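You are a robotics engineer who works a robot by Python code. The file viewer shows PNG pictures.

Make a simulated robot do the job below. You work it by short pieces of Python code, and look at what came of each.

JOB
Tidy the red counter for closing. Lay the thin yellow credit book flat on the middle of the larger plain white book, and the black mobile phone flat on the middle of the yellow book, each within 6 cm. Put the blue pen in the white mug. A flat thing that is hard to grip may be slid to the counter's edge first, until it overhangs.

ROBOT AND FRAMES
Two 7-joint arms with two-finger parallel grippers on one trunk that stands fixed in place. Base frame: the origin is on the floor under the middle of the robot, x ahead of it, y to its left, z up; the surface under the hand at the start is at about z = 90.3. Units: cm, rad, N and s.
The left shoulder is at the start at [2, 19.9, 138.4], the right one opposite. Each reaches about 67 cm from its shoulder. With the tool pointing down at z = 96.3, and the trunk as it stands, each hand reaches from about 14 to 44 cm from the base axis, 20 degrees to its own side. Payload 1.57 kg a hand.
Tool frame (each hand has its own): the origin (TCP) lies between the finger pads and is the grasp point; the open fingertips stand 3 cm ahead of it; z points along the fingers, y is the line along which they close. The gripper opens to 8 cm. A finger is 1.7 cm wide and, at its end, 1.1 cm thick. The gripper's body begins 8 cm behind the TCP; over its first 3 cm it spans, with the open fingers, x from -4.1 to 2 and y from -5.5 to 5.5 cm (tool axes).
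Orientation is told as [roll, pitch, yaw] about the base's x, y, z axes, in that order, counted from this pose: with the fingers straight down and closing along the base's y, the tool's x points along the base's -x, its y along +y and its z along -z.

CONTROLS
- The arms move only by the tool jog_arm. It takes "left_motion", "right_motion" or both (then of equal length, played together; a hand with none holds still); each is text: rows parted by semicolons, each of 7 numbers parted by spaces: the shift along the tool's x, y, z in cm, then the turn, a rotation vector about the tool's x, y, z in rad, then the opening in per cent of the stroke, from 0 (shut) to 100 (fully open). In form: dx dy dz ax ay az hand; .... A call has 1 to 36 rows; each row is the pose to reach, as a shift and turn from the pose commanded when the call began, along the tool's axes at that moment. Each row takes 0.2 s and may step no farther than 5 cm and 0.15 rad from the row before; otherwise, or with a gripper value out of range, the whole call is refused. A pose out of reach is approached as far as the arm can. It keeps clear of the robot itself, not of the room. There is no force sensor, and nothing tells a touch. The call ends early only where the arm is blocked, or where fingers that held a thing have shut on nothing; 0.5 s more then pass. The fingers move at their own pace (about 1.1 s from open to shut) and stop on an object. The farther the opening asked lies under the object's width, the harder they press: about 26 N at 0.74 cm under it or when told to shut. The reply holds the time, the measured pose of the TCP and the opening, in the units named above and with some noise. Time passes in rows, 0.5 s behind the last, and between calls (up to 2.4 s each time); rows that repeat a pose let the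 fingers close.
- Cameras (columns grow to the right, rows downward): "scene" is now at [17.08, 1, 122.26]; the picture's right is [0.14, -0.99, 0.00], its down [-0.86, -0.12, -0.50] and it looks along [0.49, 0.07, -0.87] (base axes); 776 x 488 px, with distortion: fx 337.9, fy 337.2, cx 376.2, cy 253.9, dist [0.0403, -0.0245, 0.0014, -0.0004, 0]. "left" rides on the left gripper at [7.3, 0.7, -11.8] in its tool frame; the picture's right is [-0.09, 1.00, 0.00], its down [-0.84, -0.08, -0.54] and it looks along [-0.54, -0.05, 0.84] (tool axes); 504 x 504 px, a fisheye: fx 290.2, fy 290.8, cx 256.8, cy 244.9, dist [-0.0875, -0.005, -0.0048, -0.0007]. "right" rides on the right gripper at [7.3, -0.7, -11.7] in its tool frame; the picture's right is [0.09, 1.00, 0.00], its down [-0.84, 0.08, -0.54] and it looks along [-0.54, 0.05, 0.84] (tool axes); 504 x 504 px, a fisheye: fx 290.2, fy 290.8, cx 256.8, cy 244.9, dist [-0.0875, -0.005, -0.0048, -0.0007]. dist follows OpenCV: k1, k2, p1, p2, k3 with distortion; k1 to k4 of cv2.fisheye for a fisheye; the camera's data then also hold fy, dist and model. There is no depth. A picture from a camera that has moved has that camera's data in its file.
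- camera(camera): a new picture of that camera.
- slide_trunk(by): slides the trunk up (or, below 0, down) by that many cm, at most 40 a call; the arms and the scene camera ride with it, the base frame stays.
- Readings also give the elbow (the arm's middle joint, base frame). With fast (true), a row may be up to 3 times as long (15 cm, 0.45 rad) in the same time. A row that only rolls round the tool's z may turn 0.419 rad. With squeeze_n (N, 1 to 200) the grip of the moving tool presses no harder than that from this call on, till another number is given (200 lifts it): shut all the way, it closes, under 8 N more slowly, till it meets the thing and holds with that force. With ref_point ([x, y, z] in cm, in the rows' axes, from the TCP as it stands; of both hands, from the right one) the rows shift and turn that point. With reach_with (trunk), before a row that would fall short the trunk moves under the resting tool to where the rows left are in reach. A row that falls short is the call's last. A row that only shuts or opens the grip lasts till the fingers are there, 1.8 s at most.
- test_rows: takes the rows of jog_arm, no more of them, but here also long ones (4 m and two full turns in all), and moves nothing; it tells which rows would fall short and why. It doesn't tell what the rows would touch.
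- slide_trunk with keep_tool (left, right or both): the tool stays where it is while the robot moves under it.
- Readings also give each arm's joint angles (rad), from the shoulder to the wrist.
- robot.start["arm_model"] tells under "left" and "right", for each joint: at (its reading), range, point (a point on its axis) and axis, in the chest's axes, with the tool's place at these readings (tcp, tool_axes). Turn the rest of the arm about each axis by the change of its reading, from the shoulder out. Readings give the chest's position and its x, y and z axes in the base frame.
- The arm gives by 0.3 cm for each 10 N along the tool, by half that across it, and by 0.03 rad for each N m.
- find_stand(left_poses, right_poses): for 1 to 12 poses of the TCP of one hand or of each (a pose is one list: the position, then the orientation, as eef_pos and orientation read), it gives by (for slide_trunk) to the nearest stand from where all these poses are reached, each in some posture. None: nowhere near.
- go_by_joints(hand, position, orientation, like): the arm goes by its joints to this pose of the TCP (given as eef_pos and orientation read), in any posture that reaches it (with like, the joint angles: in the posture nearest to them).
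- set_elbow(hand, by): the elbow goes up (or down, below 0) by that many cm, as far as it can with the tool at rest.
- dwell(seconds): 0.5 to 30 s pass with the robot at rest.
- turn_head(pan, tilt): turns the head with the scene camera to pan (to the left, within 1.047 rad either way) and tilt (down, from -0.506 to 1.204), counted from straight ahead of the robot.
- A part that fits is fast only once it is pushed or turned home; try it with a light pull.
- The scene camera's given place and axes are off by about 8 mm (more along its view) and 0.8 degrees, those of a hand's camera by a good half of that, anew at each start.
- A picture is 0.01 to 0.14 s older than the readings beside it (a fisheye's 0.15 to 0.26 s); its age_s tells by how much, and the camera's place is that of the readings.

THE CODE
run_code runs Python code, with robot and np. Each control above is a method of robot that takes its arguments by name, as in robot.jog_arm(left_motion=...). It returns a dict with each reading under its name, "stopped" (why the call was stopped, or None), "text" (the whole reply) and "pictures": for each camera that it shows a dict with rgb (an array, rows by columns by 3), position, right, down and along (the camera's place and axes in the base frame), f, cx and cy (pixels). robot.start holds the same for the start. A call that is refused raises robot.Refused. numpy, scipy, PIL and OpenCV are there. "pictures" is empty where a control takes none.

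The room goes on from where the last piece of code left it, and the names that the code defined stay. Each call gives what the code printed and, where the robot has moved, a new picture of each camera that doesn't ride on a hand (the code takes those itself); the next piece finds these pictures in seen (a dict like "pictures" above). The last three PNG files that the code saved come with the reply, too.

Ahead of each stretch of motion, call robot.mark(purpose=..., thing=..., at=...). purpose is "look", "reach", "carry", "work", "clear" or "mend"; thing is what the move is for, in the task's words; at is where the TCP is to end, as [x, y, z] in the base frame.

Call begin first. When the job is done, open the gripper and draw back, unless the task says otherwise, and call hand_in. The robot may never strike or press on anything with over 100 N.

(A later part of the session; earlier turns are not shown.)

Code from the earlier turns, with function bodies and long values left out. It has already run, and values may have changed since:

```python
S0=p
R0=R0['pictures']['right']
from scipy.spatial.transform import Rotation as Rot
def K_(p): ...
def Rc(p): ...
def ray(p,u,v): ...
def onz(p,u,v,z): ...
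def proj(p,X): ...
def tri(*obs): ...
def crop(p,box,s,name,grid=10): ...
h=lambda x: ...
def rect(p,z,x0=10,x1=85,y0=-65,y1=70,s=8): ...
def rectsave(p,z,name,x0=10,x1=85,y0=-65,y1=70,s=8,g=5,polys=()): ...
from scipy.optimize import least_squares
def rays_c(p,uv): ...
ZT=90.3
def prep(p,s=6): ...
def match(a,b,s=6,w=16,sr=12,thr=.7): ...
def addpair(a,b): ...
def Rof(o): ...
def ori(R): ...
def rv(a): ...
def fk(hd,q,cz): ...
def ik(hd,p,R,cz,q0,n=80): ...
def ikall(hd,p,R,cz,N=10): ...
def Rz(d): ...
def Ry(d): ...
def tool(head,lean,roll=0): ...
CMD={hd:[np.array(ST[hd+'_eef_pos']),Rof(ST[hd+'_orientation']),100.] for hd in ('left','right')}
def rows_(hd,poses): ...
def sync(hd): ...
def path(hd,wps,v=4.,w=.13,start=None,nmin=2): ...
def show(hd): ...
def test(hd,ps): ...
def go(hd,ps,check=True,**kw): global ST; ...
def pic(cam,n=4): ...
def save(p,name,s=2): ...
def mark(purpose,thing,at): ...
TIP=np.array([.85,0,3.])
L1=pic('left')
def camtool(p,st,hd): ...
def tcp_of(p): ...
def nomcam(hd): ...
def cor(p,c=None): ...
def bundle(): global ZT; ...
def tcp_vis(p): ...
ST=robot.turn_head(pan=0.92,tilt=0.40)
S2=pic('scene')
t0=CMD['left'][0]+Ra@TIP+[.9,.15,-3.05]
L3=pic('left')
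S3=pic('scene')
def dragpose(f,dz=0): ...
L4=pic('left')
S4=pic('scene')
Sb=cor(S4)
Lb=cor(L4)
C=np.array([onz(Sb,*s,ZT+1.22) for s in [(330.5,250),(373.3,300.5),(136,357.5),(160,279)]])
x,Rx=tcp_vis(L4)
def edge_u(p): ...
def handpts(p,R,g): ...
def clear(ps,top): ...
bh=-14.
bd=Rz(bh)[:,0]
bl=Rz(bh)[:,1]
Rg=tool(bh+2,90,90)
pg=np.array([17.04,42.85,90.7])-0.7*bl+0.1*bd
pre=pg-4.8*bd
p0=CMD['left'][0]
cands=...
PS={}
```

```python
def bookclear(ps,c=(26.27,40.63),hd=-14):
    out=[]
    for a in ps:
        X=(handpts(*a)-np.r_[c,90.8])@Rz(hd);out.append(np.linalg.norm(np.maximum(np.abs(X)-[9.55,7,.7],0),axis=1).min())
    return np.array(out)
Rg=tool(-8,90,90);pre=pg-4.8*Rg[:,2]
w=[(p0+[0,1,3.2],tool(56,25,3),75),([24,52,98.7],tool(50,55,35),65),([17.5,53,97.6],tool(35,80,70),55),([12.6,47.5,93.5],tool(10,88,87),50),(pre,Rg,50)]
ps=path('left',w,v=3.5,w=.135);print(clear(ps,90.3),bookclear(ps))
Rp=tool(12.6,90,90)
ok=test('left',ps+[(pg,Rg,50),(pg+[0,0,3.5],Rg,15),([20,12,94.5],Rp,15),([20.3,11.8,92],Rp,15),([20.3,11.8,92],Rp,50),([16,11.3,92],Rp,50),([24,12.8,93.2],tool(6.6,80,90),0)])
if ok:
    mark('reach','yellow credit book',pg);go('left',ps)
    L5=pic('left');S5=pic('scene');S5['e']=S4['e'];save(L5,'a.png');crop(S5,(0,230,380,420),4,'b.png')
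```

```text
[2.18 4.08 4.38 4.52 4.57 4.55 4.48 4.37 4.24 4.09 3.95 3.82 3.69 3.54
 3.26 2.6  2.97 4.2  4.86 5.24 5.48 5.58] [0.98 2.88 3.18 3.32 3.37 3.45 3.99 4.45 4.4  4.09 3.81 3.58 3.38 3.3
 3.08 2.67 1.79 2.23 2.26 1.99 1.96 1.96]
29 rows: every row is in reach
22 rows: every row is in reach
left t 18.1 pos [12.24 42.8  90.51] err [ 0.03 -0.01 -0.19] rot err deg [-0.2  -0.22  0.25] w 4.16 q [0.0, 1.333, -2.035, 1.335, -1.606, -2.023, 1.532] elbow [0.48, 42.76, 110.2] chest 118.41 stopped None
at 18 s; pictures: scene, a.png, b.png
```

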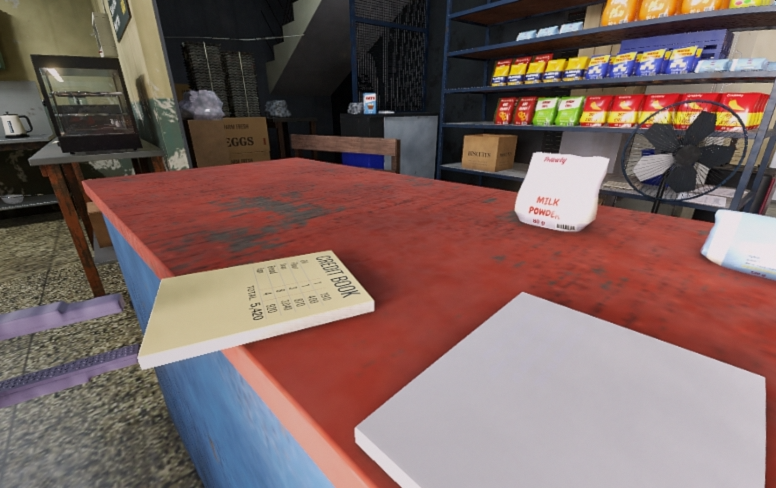

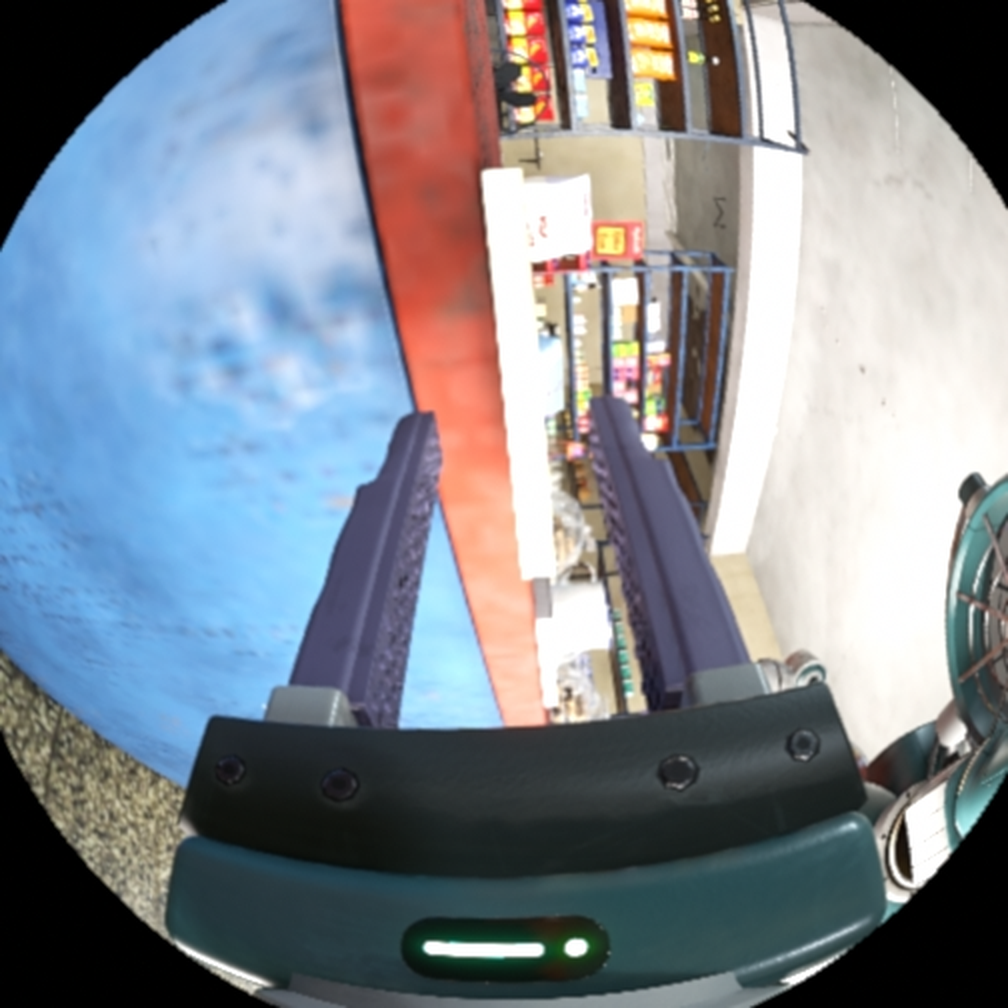

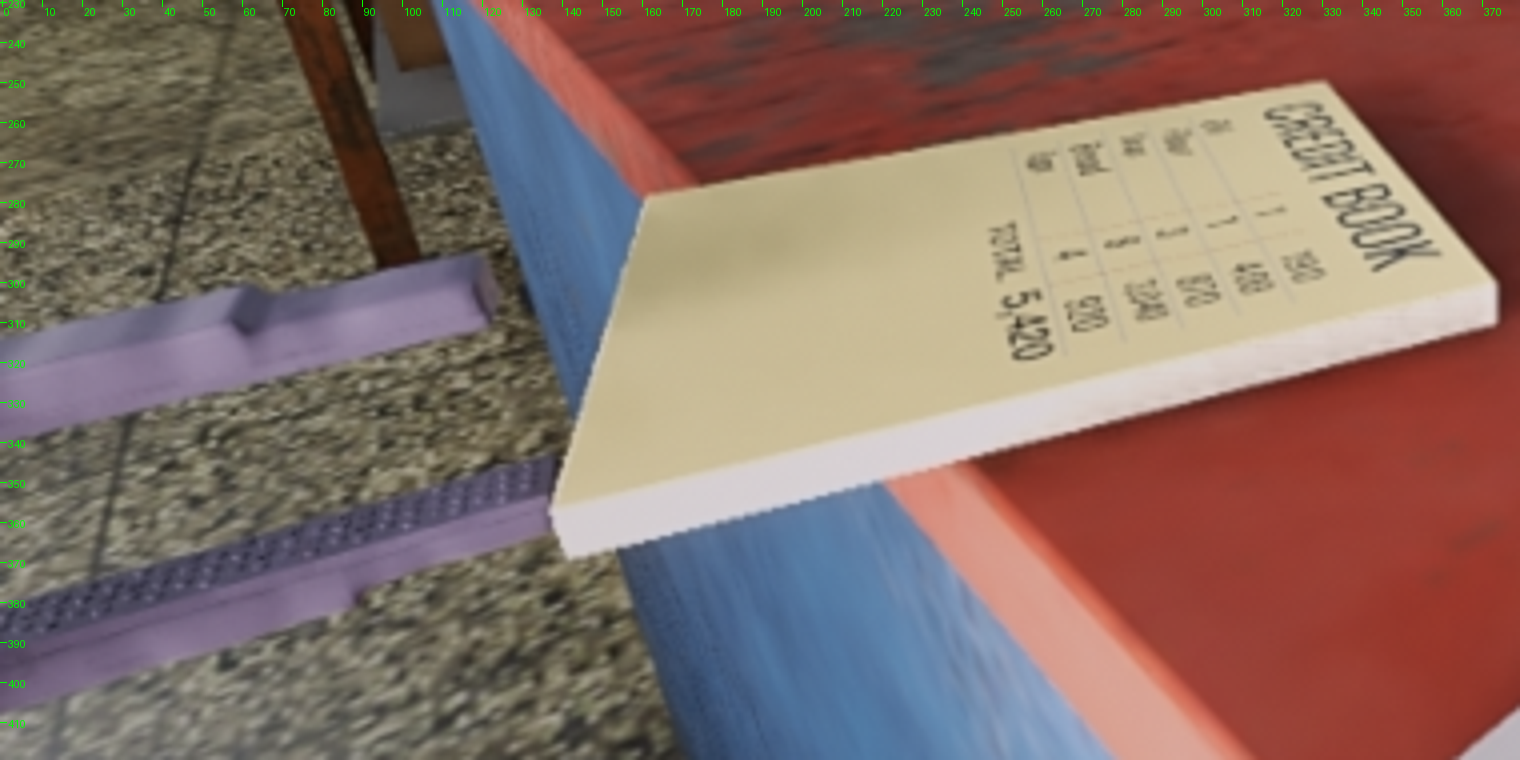

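```python
Sb=cor(S5);Lb=cor(L5)
print(tri((Sb,137,356.3),(Lb,h(550),h(577))),tri((Sb,160.5,278.3),(Lb,h(522),h(168))),tri((Sb,141,369),(Lb,h(521),h(579))))
print('upper tip',tri((Sb,124.5,302.5),(Lb,h(592),h(398))),tri((Sb,122,311),(Lb,h(591),h(452))))
x,Rx=tcp_vis(L5);print(x,x+Rx@[.85,2.05,3],x+Rx@[-.85,2.05,3])
print(clear([(pg+[.15,0,.2],Rg,50)],90.3))
```

```text
(array([15.39, 35.95, 91.27]), [np.float64(0.03), np.float64(0.03)]) (array([18.68, 49.36, 91.4 ]), [np.float64(0.11), np.float64(0.11)]) (array([15.4 , 35.9 , 90.18]), [np.float64(0.02), np.float64(0.02)])
upper tip (array([15.44, 43.13, 92.66]), [np.float64(0.17), np.float64(0.17)]) (array([15.17, 41.48, 92.64]), [np.float64(0.09), np.float64(0.09)])
[12.24 42.92 90.51] [15.32 43.35 92.57] [15.08 41.66 92.57]
[0.78]
at 18 s; pictures: none, as the robot has not moved
```

```python
pg=pg+[.1,0,.2]
go('left',path('left',[(pre+[1.2,-.15,.2],Rg,48),(pg,Rg,40)],v=1.6)+[(pg,Rg,0)])
mark('carry','yellow credit book',[20.6,11.8,92.1])
go('left',path('left',[(pg+[0,-.3,2],Rg,0),(pg+[.2,-2,3.6],tool(-6.5,90,90),0)],v=1.3))
L6=pic('left');S6=pic('scene');S6['e']=S4['e'];save(L6,'a.png');crop(S6,(40,200,420,390),4,'b.png')
```

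```text
6 rows: every row is in reach
left t 20.2 pos [17.34 42.12 90.96] err [ 0.27 -0.03  0.06] rot err deg [ 0.1  -0.08 -0.26] w 1.2 q [0.136, 1.424, -1.96, 1.468, -1.672, -1.815, 1.499] elbow [1.62, 43.25, 112.55] chest 118.42 stopped None
6 rows: every row is in reach
left t 21.9 pos [17.44 40.15 94.54] err [0.17 0.   0.04] rot err deg [-0.27  0.19  0.07] w 1.2 q [0.15, 1.588, -1.943, 1.766, -1.731, -1.763, 1.368] elbow [1.66, 43.84, 116.25] chest 118.41 stopped None
at 22 s; pictures: scene, a.png, b.png
```

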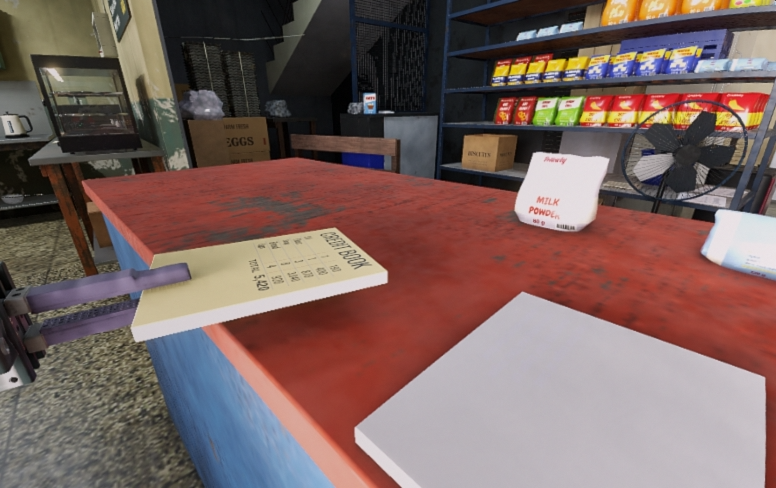

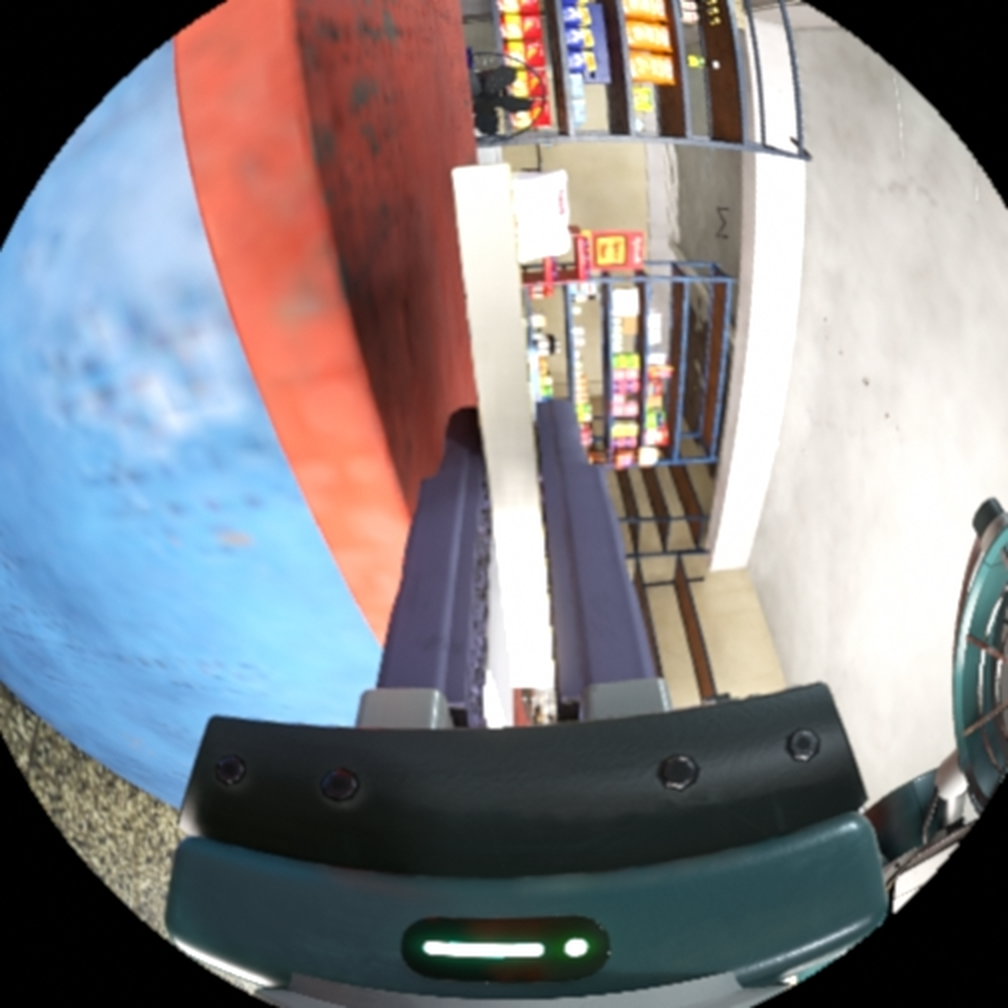

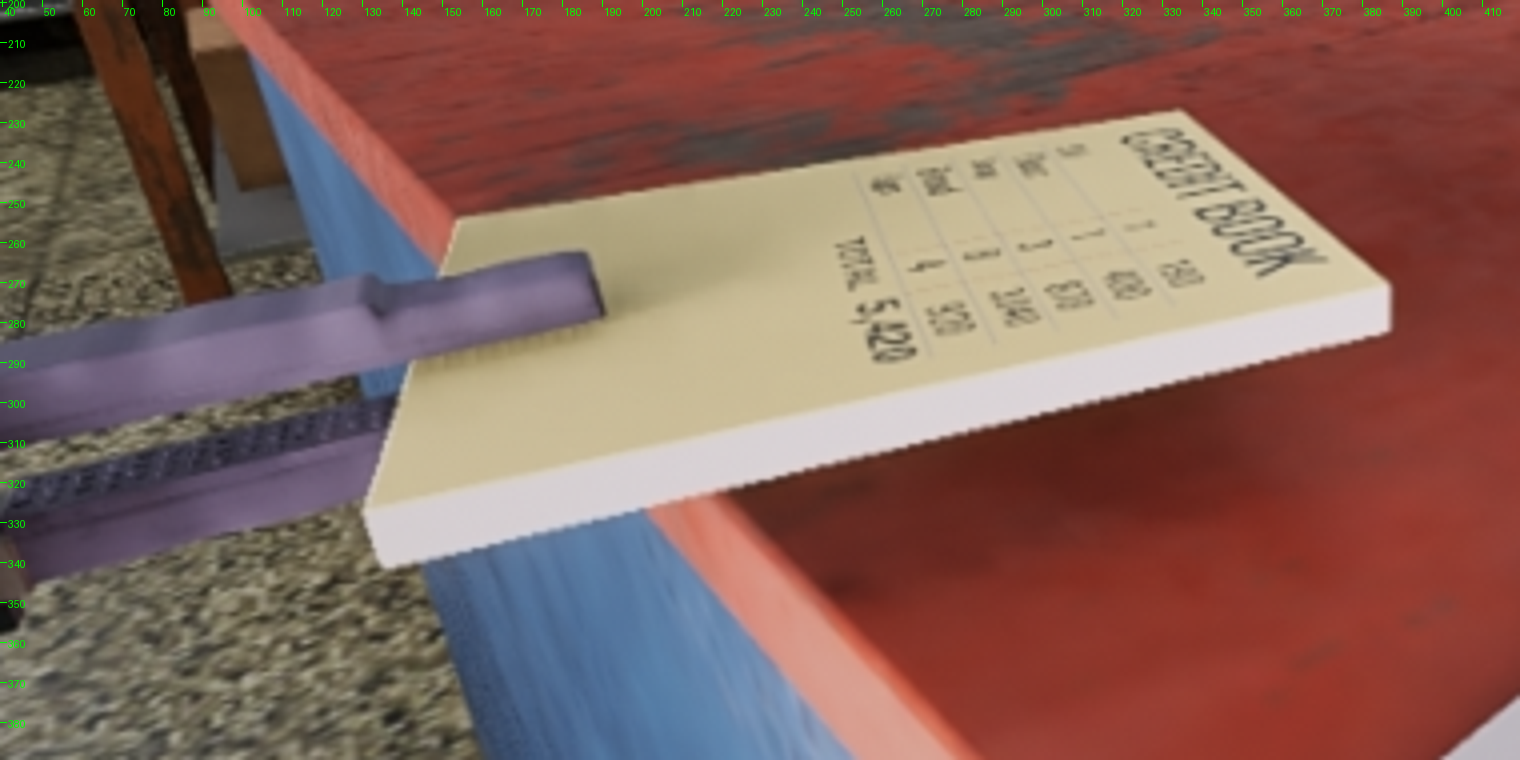

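```python
Sb=cor(S6)
Xo=np.array([[9.55,6.95,0],[9.55,-6.95,0],[-9.55,-6.95,0],[-9.55,6.95,0]]);uv=np.array([[335,226.3],[387.3,270],[130.5,326.5],[153.5,253.3]])
s=least_squares(lambda x:(proj(Sb,Xo@Rot.from_euler('xyz',x[3:],degrees=True).as_matrix().T+x[:3])-uv).ravel(),[26.5,39,94.8,0,0,-12.5]);print(s.x,s.fun)
WC=np.array([36.27,14.28]);WH=6.6;nW=Rz(WH)[:,0];lW=Rz(WH)[:,1]
dh=WH-s.x[5];off=Rz(dh)@np.r_[s.x[:2]-CMD['left'][0][:2],0];Rp=tool(-6.5+dh,90,90)
pp=np.r_[WC,92.1]-off;pp=pp+nW*(-3.9-edge_u(pp));print(pp,off,dh,clear([(pp,Rp,40)],90.3))
assert abs(s.x[4])<3.2 and abs(dh-19)<3
mark('carry','yellow credit book',pp)
go('left',path('left',[([19,26,94.9],tool(3,90,90),0),(pp+[-.1,2.5,2.2],tool(-7.5+dh,90,90),0),(pp+[0,0,.9],Rp,0),(pp,Rp,0)],v=2.6))
L7=pic('left');S7=pic('scene');S7['e']=S4['e'];save(L7,'a.png')
```

```text
[ 26.5   39.03  94.65   0.04   0.26 -12.1 ] [ 0.26  0.01 -0.13 -0.02  0.07 -0.01 -0.16  0.03]
[20.51 11.61 92.1 ] [9.1 1.9 0. ] 18.70133830449459 [0.83]
14 rows: every row is in reach
left t 25.2 pos [20.5  11.64 92.13] err [-0.01  0.03  0.03] rot err deg [ 0.02 -0.65 -0.24] w 1.2 q [-0.138, 0.501, -1.501, 1.99, -1.676, -1.728, 0.089] elbow [-0.72, 29.35, 96.38] chest 118.46 stopped None
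at 25 s; pictures: scene, a.png
```

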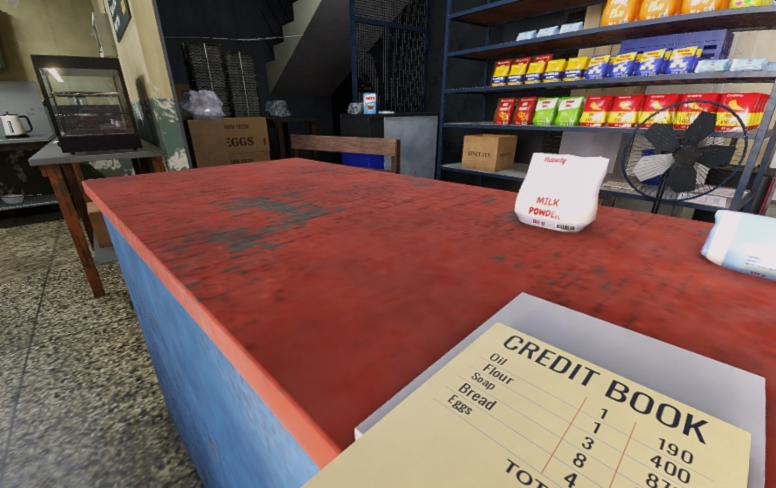

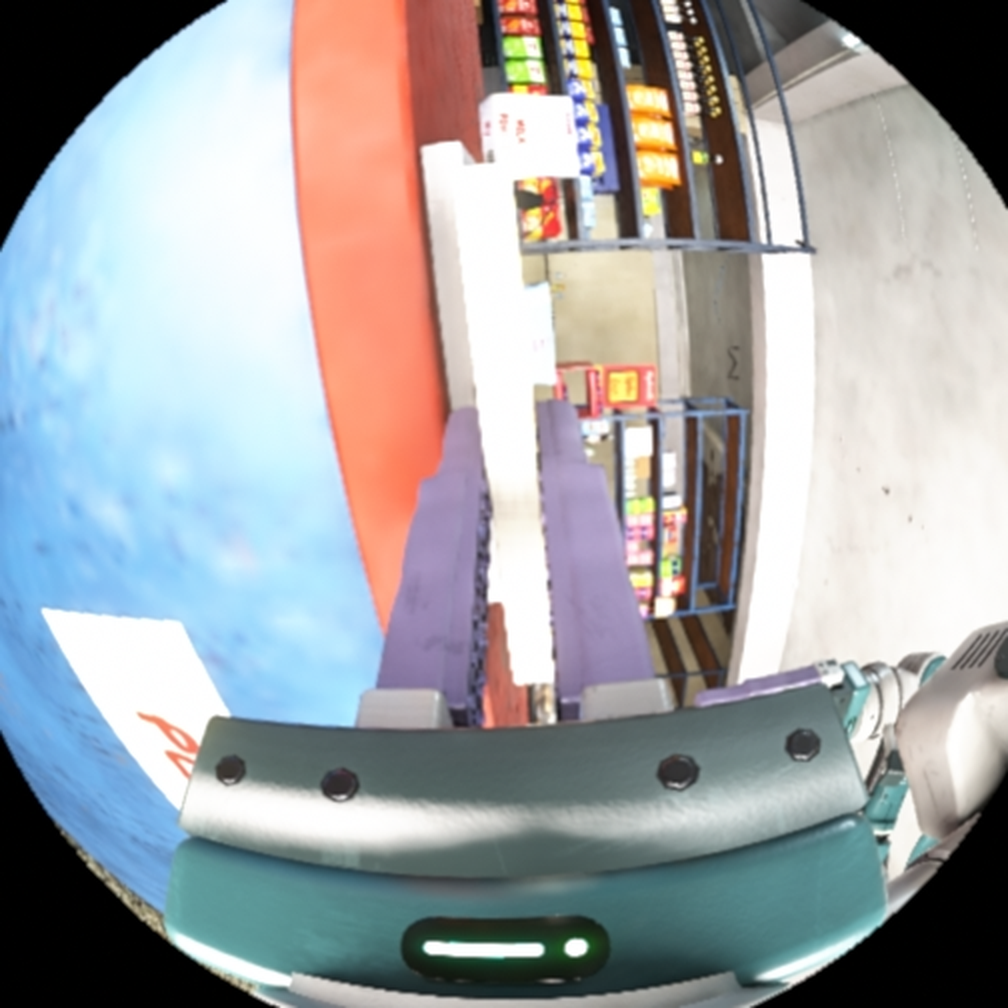

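```python
Sb=cor(S7);print(onz(Sb,496,322,92.35),onz(Sb,751,432,92.35),onz(Sb,522,292.5,91.14),onz(Sb,765,375,91.14))
Rq=tool(8,85,90);LF=np.array([0,-1.4,3.])
ne=np.r_[WC,92.8]-9.55*nW
ps0=ne-7.9*nW-Rq@LF; ps1=ne-Rq@LF
back=pp-4.6*Rp[:,2]
a=[(pp,Rp,35)]+path('left',[(pp-3.4*Rp[:,2],Rp,35),(back+[0,.1,.5],tool(11.5,89,90),35),(ps0,Rq,35)],v=1.8,start=(pp,Rp,35))
b=path('left',[(ps1,Rq,35)],v=1.2,start=a[-1])
print([np.r_[edge_u(x[0]+x[1]@LF),(x[0]+x[1]@LF)[2]] for x in a+b],edge_u([20.12,12.41]))
assert test('left',a+b)
mark('clear','yellow credit book',ps0);go('left',a)
mark('work','yellow credit book',ps1);go('left',b)
L8=pic('left');S8=pic('scene');S8['e']=S4['e'];save(L8,'a.png')
```

```text
[38.12 21.31 92.35] [39.84  7.35 92.35] [46.11 23.63 91.14] [48.52  7.38 91.14]
[array([-0.92, 90.7 ]), array([-1.53, 90.7 ]), array([-2.77, 90.7 ]), array([-4.37, 90.7 ]), array([-5.51, 91.44]), array([-5.45, 92.37]), array([-5.39, 92.8 ]), array([-4.97, 92.8 ]), array([-4.13, 92.8 ]), array([-3.05, 92.8 ]), array([-1.98, 92.8 ]), array([-0.9, 92.8]), array([ 0.18, 92.8 ]), array([ 1.25, 92.8 ]), array([ 2.09, 92.8 ]), array([ 2.51, 92.8 ])] -4.197306163021866
16 rows: every row is in reach
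7 rows: every row is in reach
left t 27.5 pos [16.12 11.78 94.52] err [ 0.02 -0.1   0.06] rot err deg [ 0.08 -0.13  0.07] w 2.77 q [-0.361, 0.59, -1.492, 2.203, -1.803, -1.639, -0.014] elbow [-5.54, 30.86, 98.16] chest 118.44 stopped None
9 rows: every row is in reach
left t 29.8 pos [23.91 12.74 94.36] err [-0.03 -0.04 -0.1 ] rot err deg [ 0.06 -0.02  0.07] w 2.76 q [-0.195, 0.607, -1.306, 2.26, -1.52, -1.499, -0.065] elbow [-1.56, 31.27, 97.79] chest 118.44 stopped None
at 30 s; pictures: scene, a.png
```

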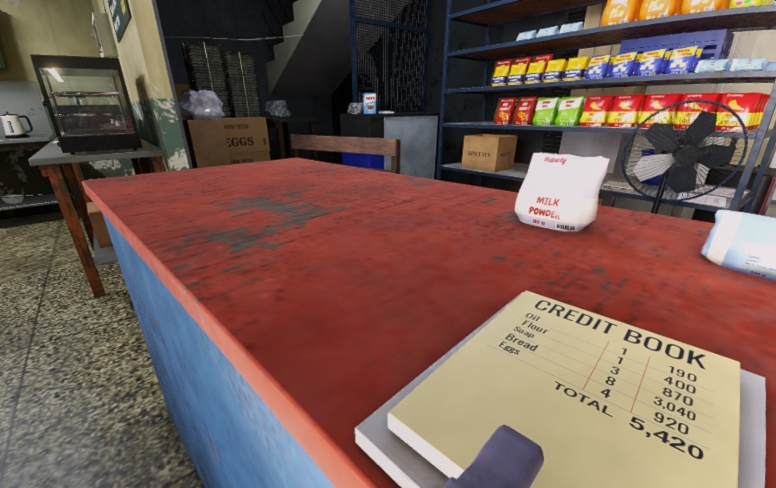

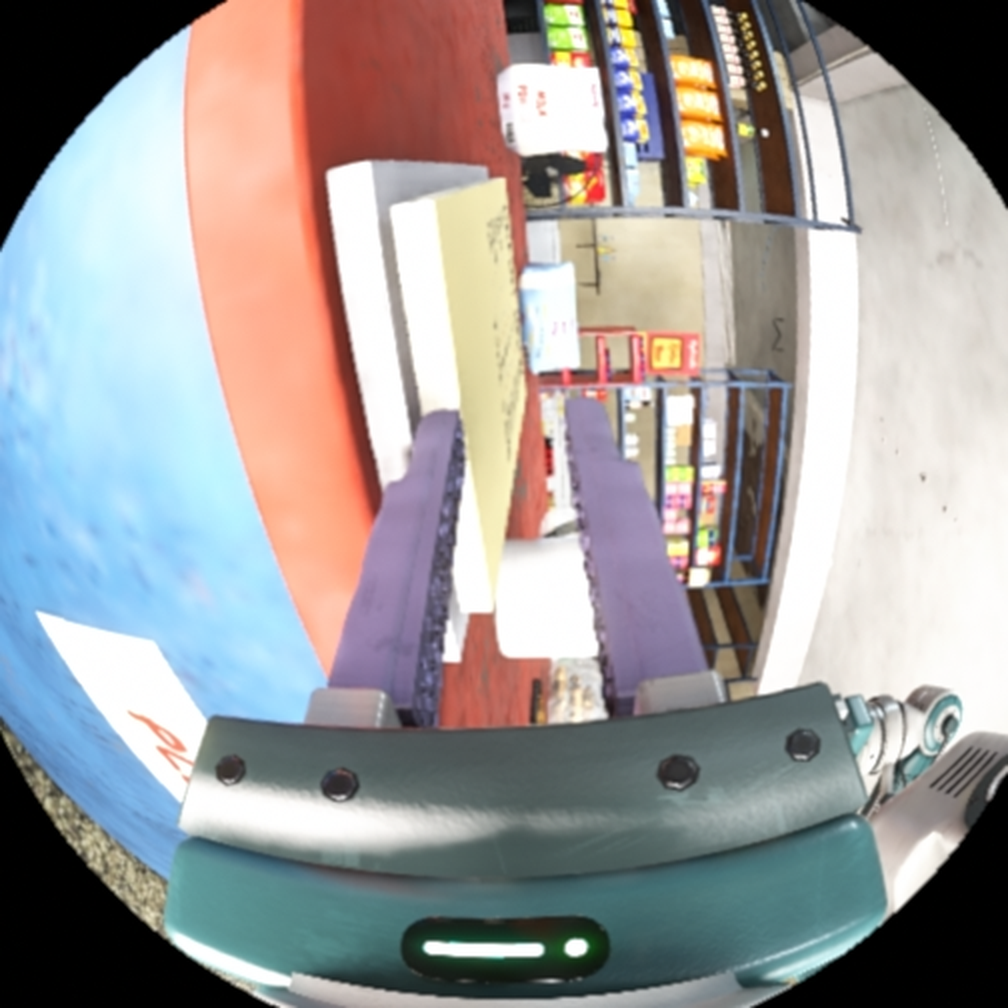

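```python
p=CMD['left'][0];mark('clear','yellow credit book',[14,30,96])
go('left',path('left',[(p-3*nW+[0,.3,.3],Rq,40),([16.5,18,95.3],tool(7,85,90),70),([14,30,96],tool(5,85,90),100)],v=4))
mark('look','black mobile phone',CMD['right'][0])
ST=robot.turn_head(pan=-0.16,tilt=0.68);show('right')
S9=pic('scene');R2=pic('right');L9=pic('left')
for a,b in [(S9,S0),(S9,R2),(S9,L1),(R2,R0),(R2,S0)]: addpair(a,b)
bundle();save(S9,'a.png');rectsave(cor(S0),ZT+.8,'b.png',30,65,-45,-15,30,1);rectsave(cor(R2),ZT+.8,'c.png',30,65,-45,-15,30,1)
```

```text
8 rows: every row is in reach
left t 31.9 pos [14.02 30.06 95.99] err [ 0.02  0.06 -0.01] rot err deg [-0.05 -0.03 -0.14] w 7.77 q [-0.487, 1.433, -1.48, 2.29, -1.761, -1.829, 0.714] elbow [-0.56, 42.93, 113.18] chest 118.45 stopped None
right t 33.6 pos [ 36.71 -16.45 106.15] err [ 0.   -0.09 -0.08] rot err deg [0. 0. 0.] w 8.0 q [1.52, 0.607, -1.129, 1.59, -1.607, 1.983, -2.175] elbow [22.81, -31.55, 118.5] chest 118.45 stopped None
matches 129
matches 65
matches 81
matches 171
matches 120
scene [-0.02 -0.3   1.35] [-0.24  0.28  0.75] sd [0.08 0.09 0.1 ]
left [-0.04 -0.12  0.12] [0.1  0.11 0.22] sd [0.05 0.05 0.11]
right [-0.03 -0.16  0.41] [-0.03 -0.4   0.04] sd [0.05 0.05 0.11]
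    scene [ 17.08   1.   122.26] [ 0.06 -0.01  0.01] [ 0.04 -0.   -0.02]
    left [ 30.8   14.36 138.73] [0.05 0.04 0.07] [ 0.04 -0.06  0.11]
    right [ 29.27 -17.26 137.81] [0.01 0.19 0.06] [ 0.02 -0.04 -0.06]
    left [ 30.91  14.37 118.89] [-0.07 -0.01 -0.06] [ 0.05 -0.09  0.09]
    right [ 29.25 -17.09 117.84] [ 0.02 -0.01  0.03] [ 0.01 -0.04  0.01]
    scene [ 17.08   1.   102.4 ] [ 0.08  0.02 -0.04] [-0.01  0.03  0.  ]
    left [ 34.4   43.18 105.33] [-0.16 -0.12  0.23] [0.02 0.2  0.09]
    scene [ 16.18   8.14 108.47] [-0.06 -0.03 -0.04] [-0.   -0.01 -0.03]
    scene [ 16.25   8.2  108.1 ] [-0.03 -0.01 -0.02] [ 0.    0.01 -0.01]
    left [ 19.58  32.37 103.02] [-0.18 -0.04 -0.13] [ 0.13 -0.13 -0.06]
    left [ 31.93  40.97 102.87] [ 0.21  0.03 -0.05] [-0.02  0.18 -0.27]
    scene [ 19.25  -1.47 105.35] [-0.03 -0.03  0.01] [ 0.01  0.01 -0.02]
    right [ 29.25 -17.11 117.82] [ 0.03 -0.   -0.  ] [ 0.   -0.    0.01]
ZT 89.94295324580362 0.11238484702383998 [0.11 0.11 0.11 0.12 0.12 0.13 0.17 0.2  0.28 0.2  0.45 0.26 0.46 0.1
 0.18 0.18 0.06 0.09 0.32 0.27 0.17 0.13 0.27 0.65 0.1  0.23 0.66 0.54]
at 34 s; pictures: scene, a.png, b.png, c.png
```

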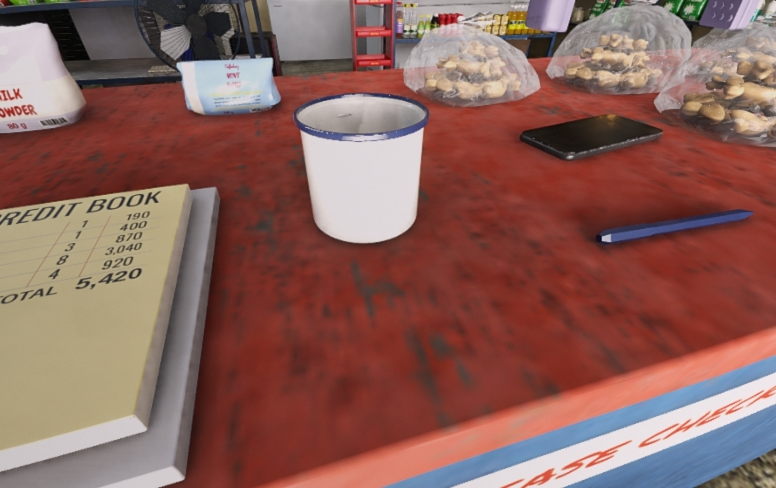

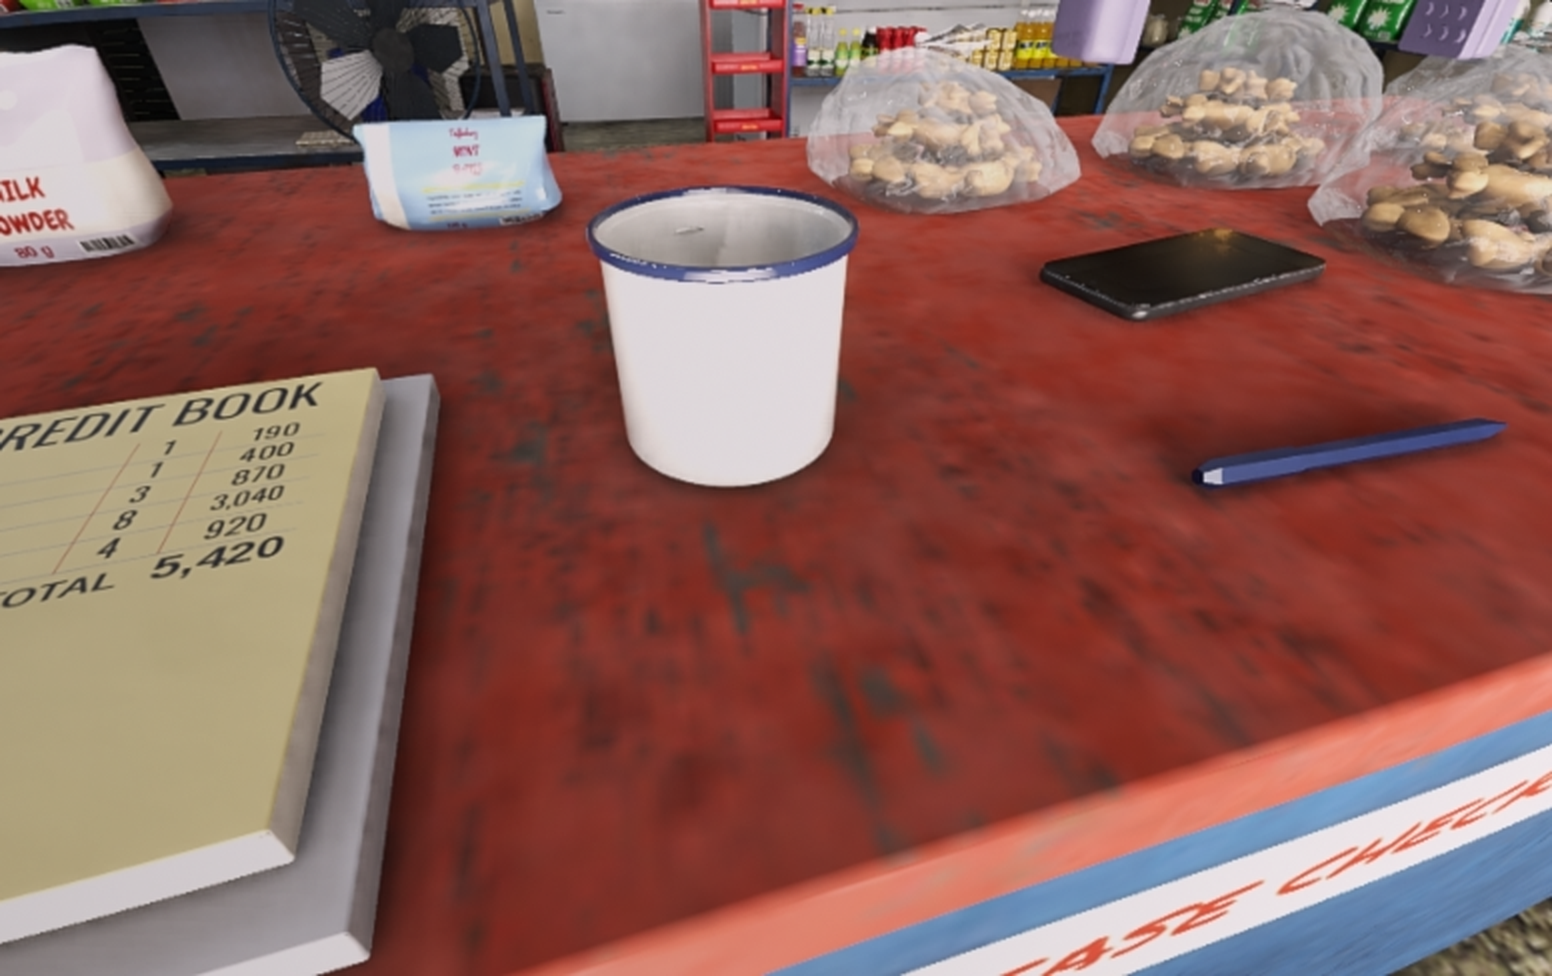

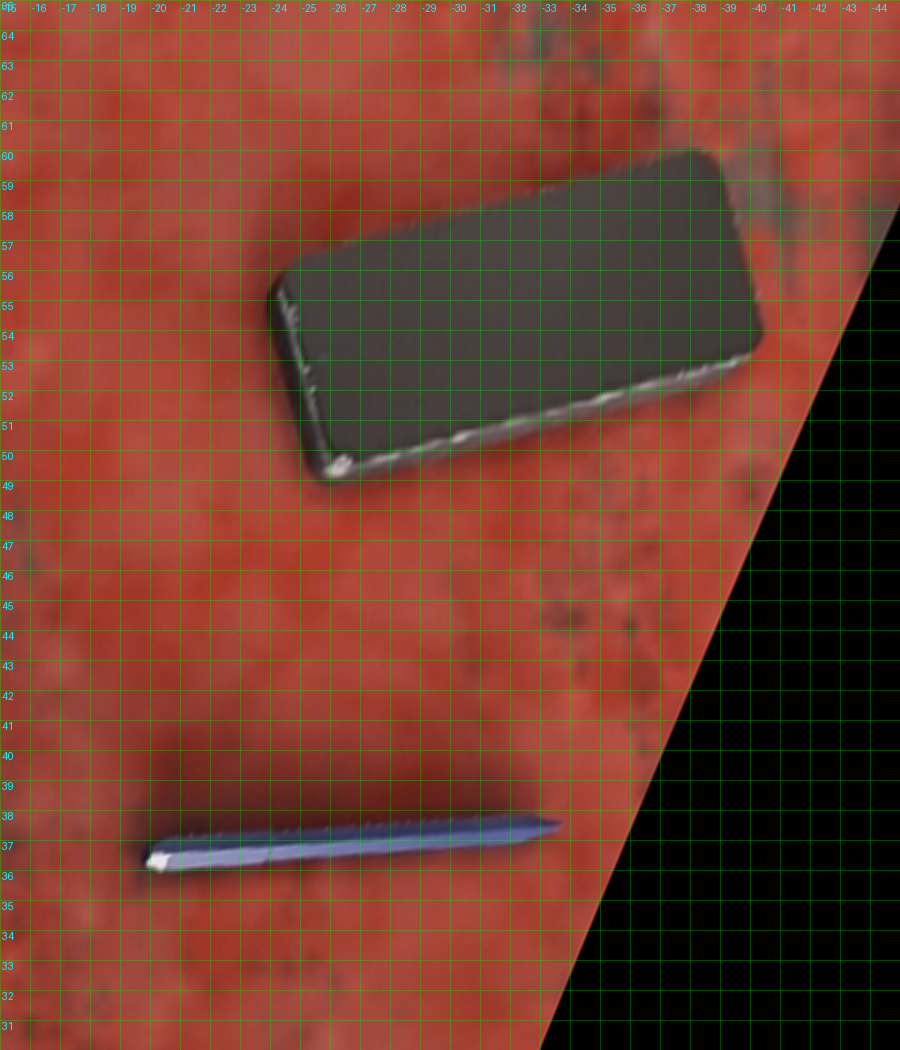

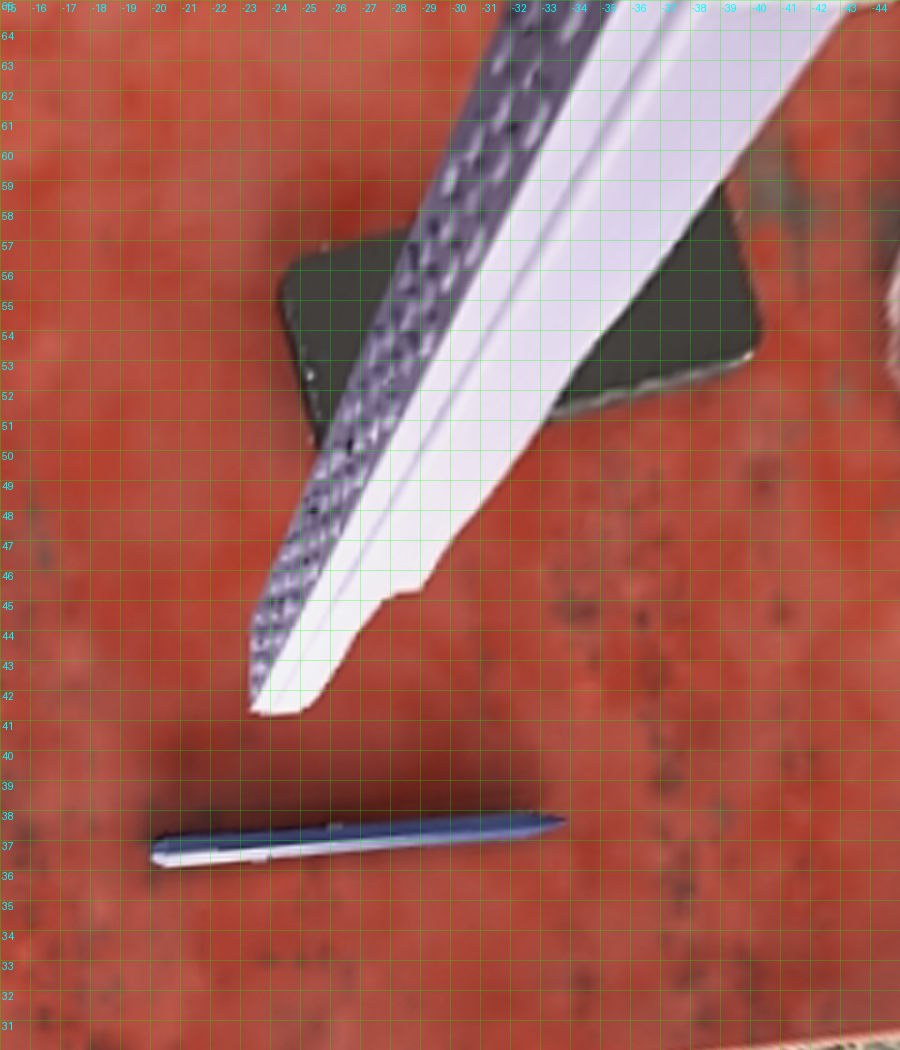

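```python
def rimpx(p,box):
    im=p['rgb'].astype(int);m=(im[...,2]>im[...,0]+25)&(im[...,2]>im[...,1]+20);mm=np.zeros_like(m);mm[box[1]:box[3],box[0]:box[2]]=1
    v,u=np.nonzero(m&mm);q=cor(p);return q['position'],rays_c(p,np.c_[u,v])@Rc(q).T
RP=[rimpx(S9,(290,90,432,145)),rimpx(S0,(420,115,522,192)),rimpx(R2,(365,220,425,295))]
def rr(x):
    return np.concatenate([np.linalg.norm((o+d*((x[2]-o[2])/d[:,2])[:,None])[:,:2]-x[:2],axis=1)-x[3] for o,d in RP])
MUG=least_squares(rr,[43.5,-4,98,4],loss='soft_l1',f_scale=.2).x;print('mug',MUG,[len(d) for o,d in RP])
Sb=cor(S9);print(onz(Sb,h(378),h(367),92.35),onz(Sb,h(268),h(830),92.35),onz(cor(S8),526,291,92.35),onz(cor(S8),387,412,92.35))
sync('right')
PC=np.array([54.7,-32.25]);PD=np.array([47.,-29.8])
Rd0=tool(-25,32);Rd1=tool(-25,32)
d0=np.r_[PC,91.0]-Rd0@TIP;d1=np.r_[PD,91.0]-Rd1@TIP
for lean in (18,25):
    Rg=tool(-74.7,lean);g=np.r_[PD,90.35]-Rg@TIP;Rf=tool(6.6,lean);f=np.r_[WC,92.8]-Rf@TIP
    seq=[(d0+[0,0,3],Rd0,20),(d0,Rd0,20),(d1,Rd1,20),(g+[0,0,3],Rg,100),(g,Rg,100),(g+[-2,2,9],Rg,80),([38,-8,107],tool(-30,lean),80),(f+[0,-3,8],Rf,80),(f,Rf,80)]
    test('right',seq);q=ST['right_joint angles']
    for a in seq:
        q,e,m,P=ik('right',a[0],a[1],118.4,q,30);print('    ',q,round(e,3),P[3],P[5])
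```

```text
mug [43.39 -4.57 97.84  4.32] [678, 364, 104]
[46.56  8.66 92.35] [27.86  6.09 92.35] [44.46 22.48 92.35] [25.88 19.96 92.35]
9 rows: right hand would fall short: row 9 (row 9: joint 2 at its end (1 is at the shoulder); short by 0.3 cm and 0.0 rad; no clear posture reaches the last pose from here; it does with the tool turned by [0.244, 0.035, 0.087] rad about the base axes; with reach_with the robot looks for a place from which the rows are in reach)
     [ 1.5   0.67 -1.61  1.03 -2.02  1.11 -2.21] 0.0 [ 22.37 -32.62 116.92] [ 43.83 -27.19 114.81]
     [ 1.48  0.64 -1.71  0.99 -1.99  1.   -2.18] 0.0 [ 22.59 -32.14 116.16] [ 43.83 -27.19 111.81]
     [ 1.49  0.92 -1.72  1.65 -2.2   1.18 -1.79] 0.0 [ 18.47 -37.35 116.66] [ 36.13 -24.73 111.81]
     [ 1.59  0.52 -1.73  0.93 -1.78  1.51 -1.41] 0.0 [ 24.   -29.64 118.52] [ 45.25 -23.43 116.44]
     [ 1.53  0.51 -1.75  0.9  -1.79  1.44 -1.4 ] 0.0 [ 24.11 -29.29 117.07] [ 45.25 -23.43 113.44]
     [ 1.8   0.57 -1.83  1.15 -1.64  1.62 -1.29] 0.0 [ 23.06 -30.73 122.65] [ 43.25 -21.43 122.44]
     [ 2.02  0.32 -1.8   1.66 -1.46  1.54 -1.34] 0.0 [ 23.39 -25.06 128.14] [ 32.38  -4.76 126.97]
     [ 1.86 -0.28 -1.69  1.15 -1.54  1.42 -1.83] 0.0 [ 23.45 -10.81 124.45] [ 29.71  10.52 123.89]
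     [ 1.57 -0.4  -1.71  0.93 -1.79  1.37 -1.85] 0.087 [ 23.01  -8.16 118.07] [ 30.78  12.56 115.89]
9 rows: every row is in reach
     [ 1.5   0.67 -1.61  1.03 -2.02  1.11 -2.21] 0.0 [ 22.37 -32.62 116.92] [ 43.83 -27.19 114.81]
     [ 1.48  0.64 -1.71  0.99 -1.99  1.   -2.18] 0.0 [ 22.59 -32.14 116.16] [ 43.83 -27.19 111.81]
     [ 1.49  0.92 -1.72  1.65 -2.2   1.18 -1.79] 0.0 [ 18.47 -37.35 116.66] [ 36.13 -24.73 111.81]
     [ 1.61  0.5  -1.79  1.03 -1.86  1.53 -1.28] 0.0 [ 24.19 -29.2  118.6 ] [ 44.52 -20.76 115.46]
     [ 1.54  0.48 -1.81  0.99 -1.88  1.46 -1.27] 0.0 [ 24.32 -28.79 117.14] [ 44.52 -20.76 112.46]
     [ 1.82  0.54 -1.88  1.23 -1.71  1.64 -1.19] 0.0 [ 23.37 -29.97 122.96] [ 42.52 -18.76 121.46]
     [ 2.06  0.3  -1.83  1.75 -1.54  1.54 -1.22] 0.0 [ 23.21 -24.46 128.8 ] [ 30.32  -3.57 126.03]
     [ 1.89 -0.24 -1.72  1.34 -1.65  1.38 -1.65] 0.0 [ 23.6  -11.67 125.11] [ 26.96  10.2  122.91]
     [ 1.6  -0.39 -1.76  1.14 -1.9   1.34 -1.65] 0.0 [ 23.15  -8.42 118.45] [ 26.96  13.2  114.91]
at 34 s; pictures: scene
```

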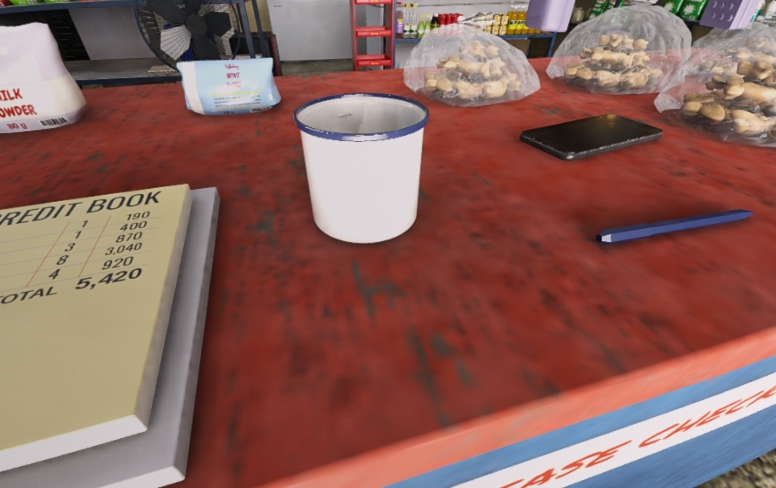

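```python
def slowend(hd,wps,last,v=4,w=.13,steps=(.45,.75,.92,1)):
    ps=path(hd,wps,v=v,w=w);a=ps[-1]
    return ps+[(a[0]+(last[0]-a[0])*t,last[1],last[2]) for t in steps]
d0=np.r_[PC,90.72]-Rd0@TIP;d1=np.r_[PD+[-.2,0],90.72]-Rd1@TIP
mark('reach','black mobile phone',d0)
go('right',slowend('right',[(d0+[-3,2.5,5],tool(-21,27),25),(d0+[0,0,1.8],Rd0,22)],(d0,Rd0,22),v=3.5))
R3=pic('right');S10=pic('scene');S10['e']=S9['e'];print(tcp_of(R3)[0]+tcp_of(R3)[1]@TIP)
dz=ST['right_eef_pos'][2]-d0[2]
if .08<dz<.7:
    mark('work','black mobile phone',d1)
    go('right',path('right',[(d1,Rd1,22)],v=1.4))
R4=pic('right');S11=pic('scene');S11['e']=S9['e'];print(tcp_of(R4)[0]+tcp_of(R4)[1]@TIP);save(R4,'a.png');rectsave(cor(R4),ZT+.8,'b.png',33,62,-43,-17,36,1)
```

```text
14 rows: every row is in reach
right t 36.6 pos [ 53.97 -31.95  94.25] err [ 0.06 -0.07  0.54] rot err deg [-0.11 -0.23 -0.21] w 1.65 q [1.349, 0.641, -1.433, 0.991, -2.157, 1.098, -2.231] elbow [22.24, -32.12, 114.62] chest 118.6 stopped None
[ 54.7  -32.41  91.11]
8 rows: every row is in reach
right t 38.6 pos [ 46.31 -29.6   94.27] err [ 0.3  -0.17  0.56] rot err deg [-0.18 -0.83 -0.09] w 1.64 q [1.295, 0.927, -1.463, 1.66, -2.292, 1.274, -1.861] elbow [17.71, -37.33, 114.47] chest 118.59 stopped None
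[ 46.98 -29.99  91.13]
at 39 s; pictures: scene, a.png, b.png
```

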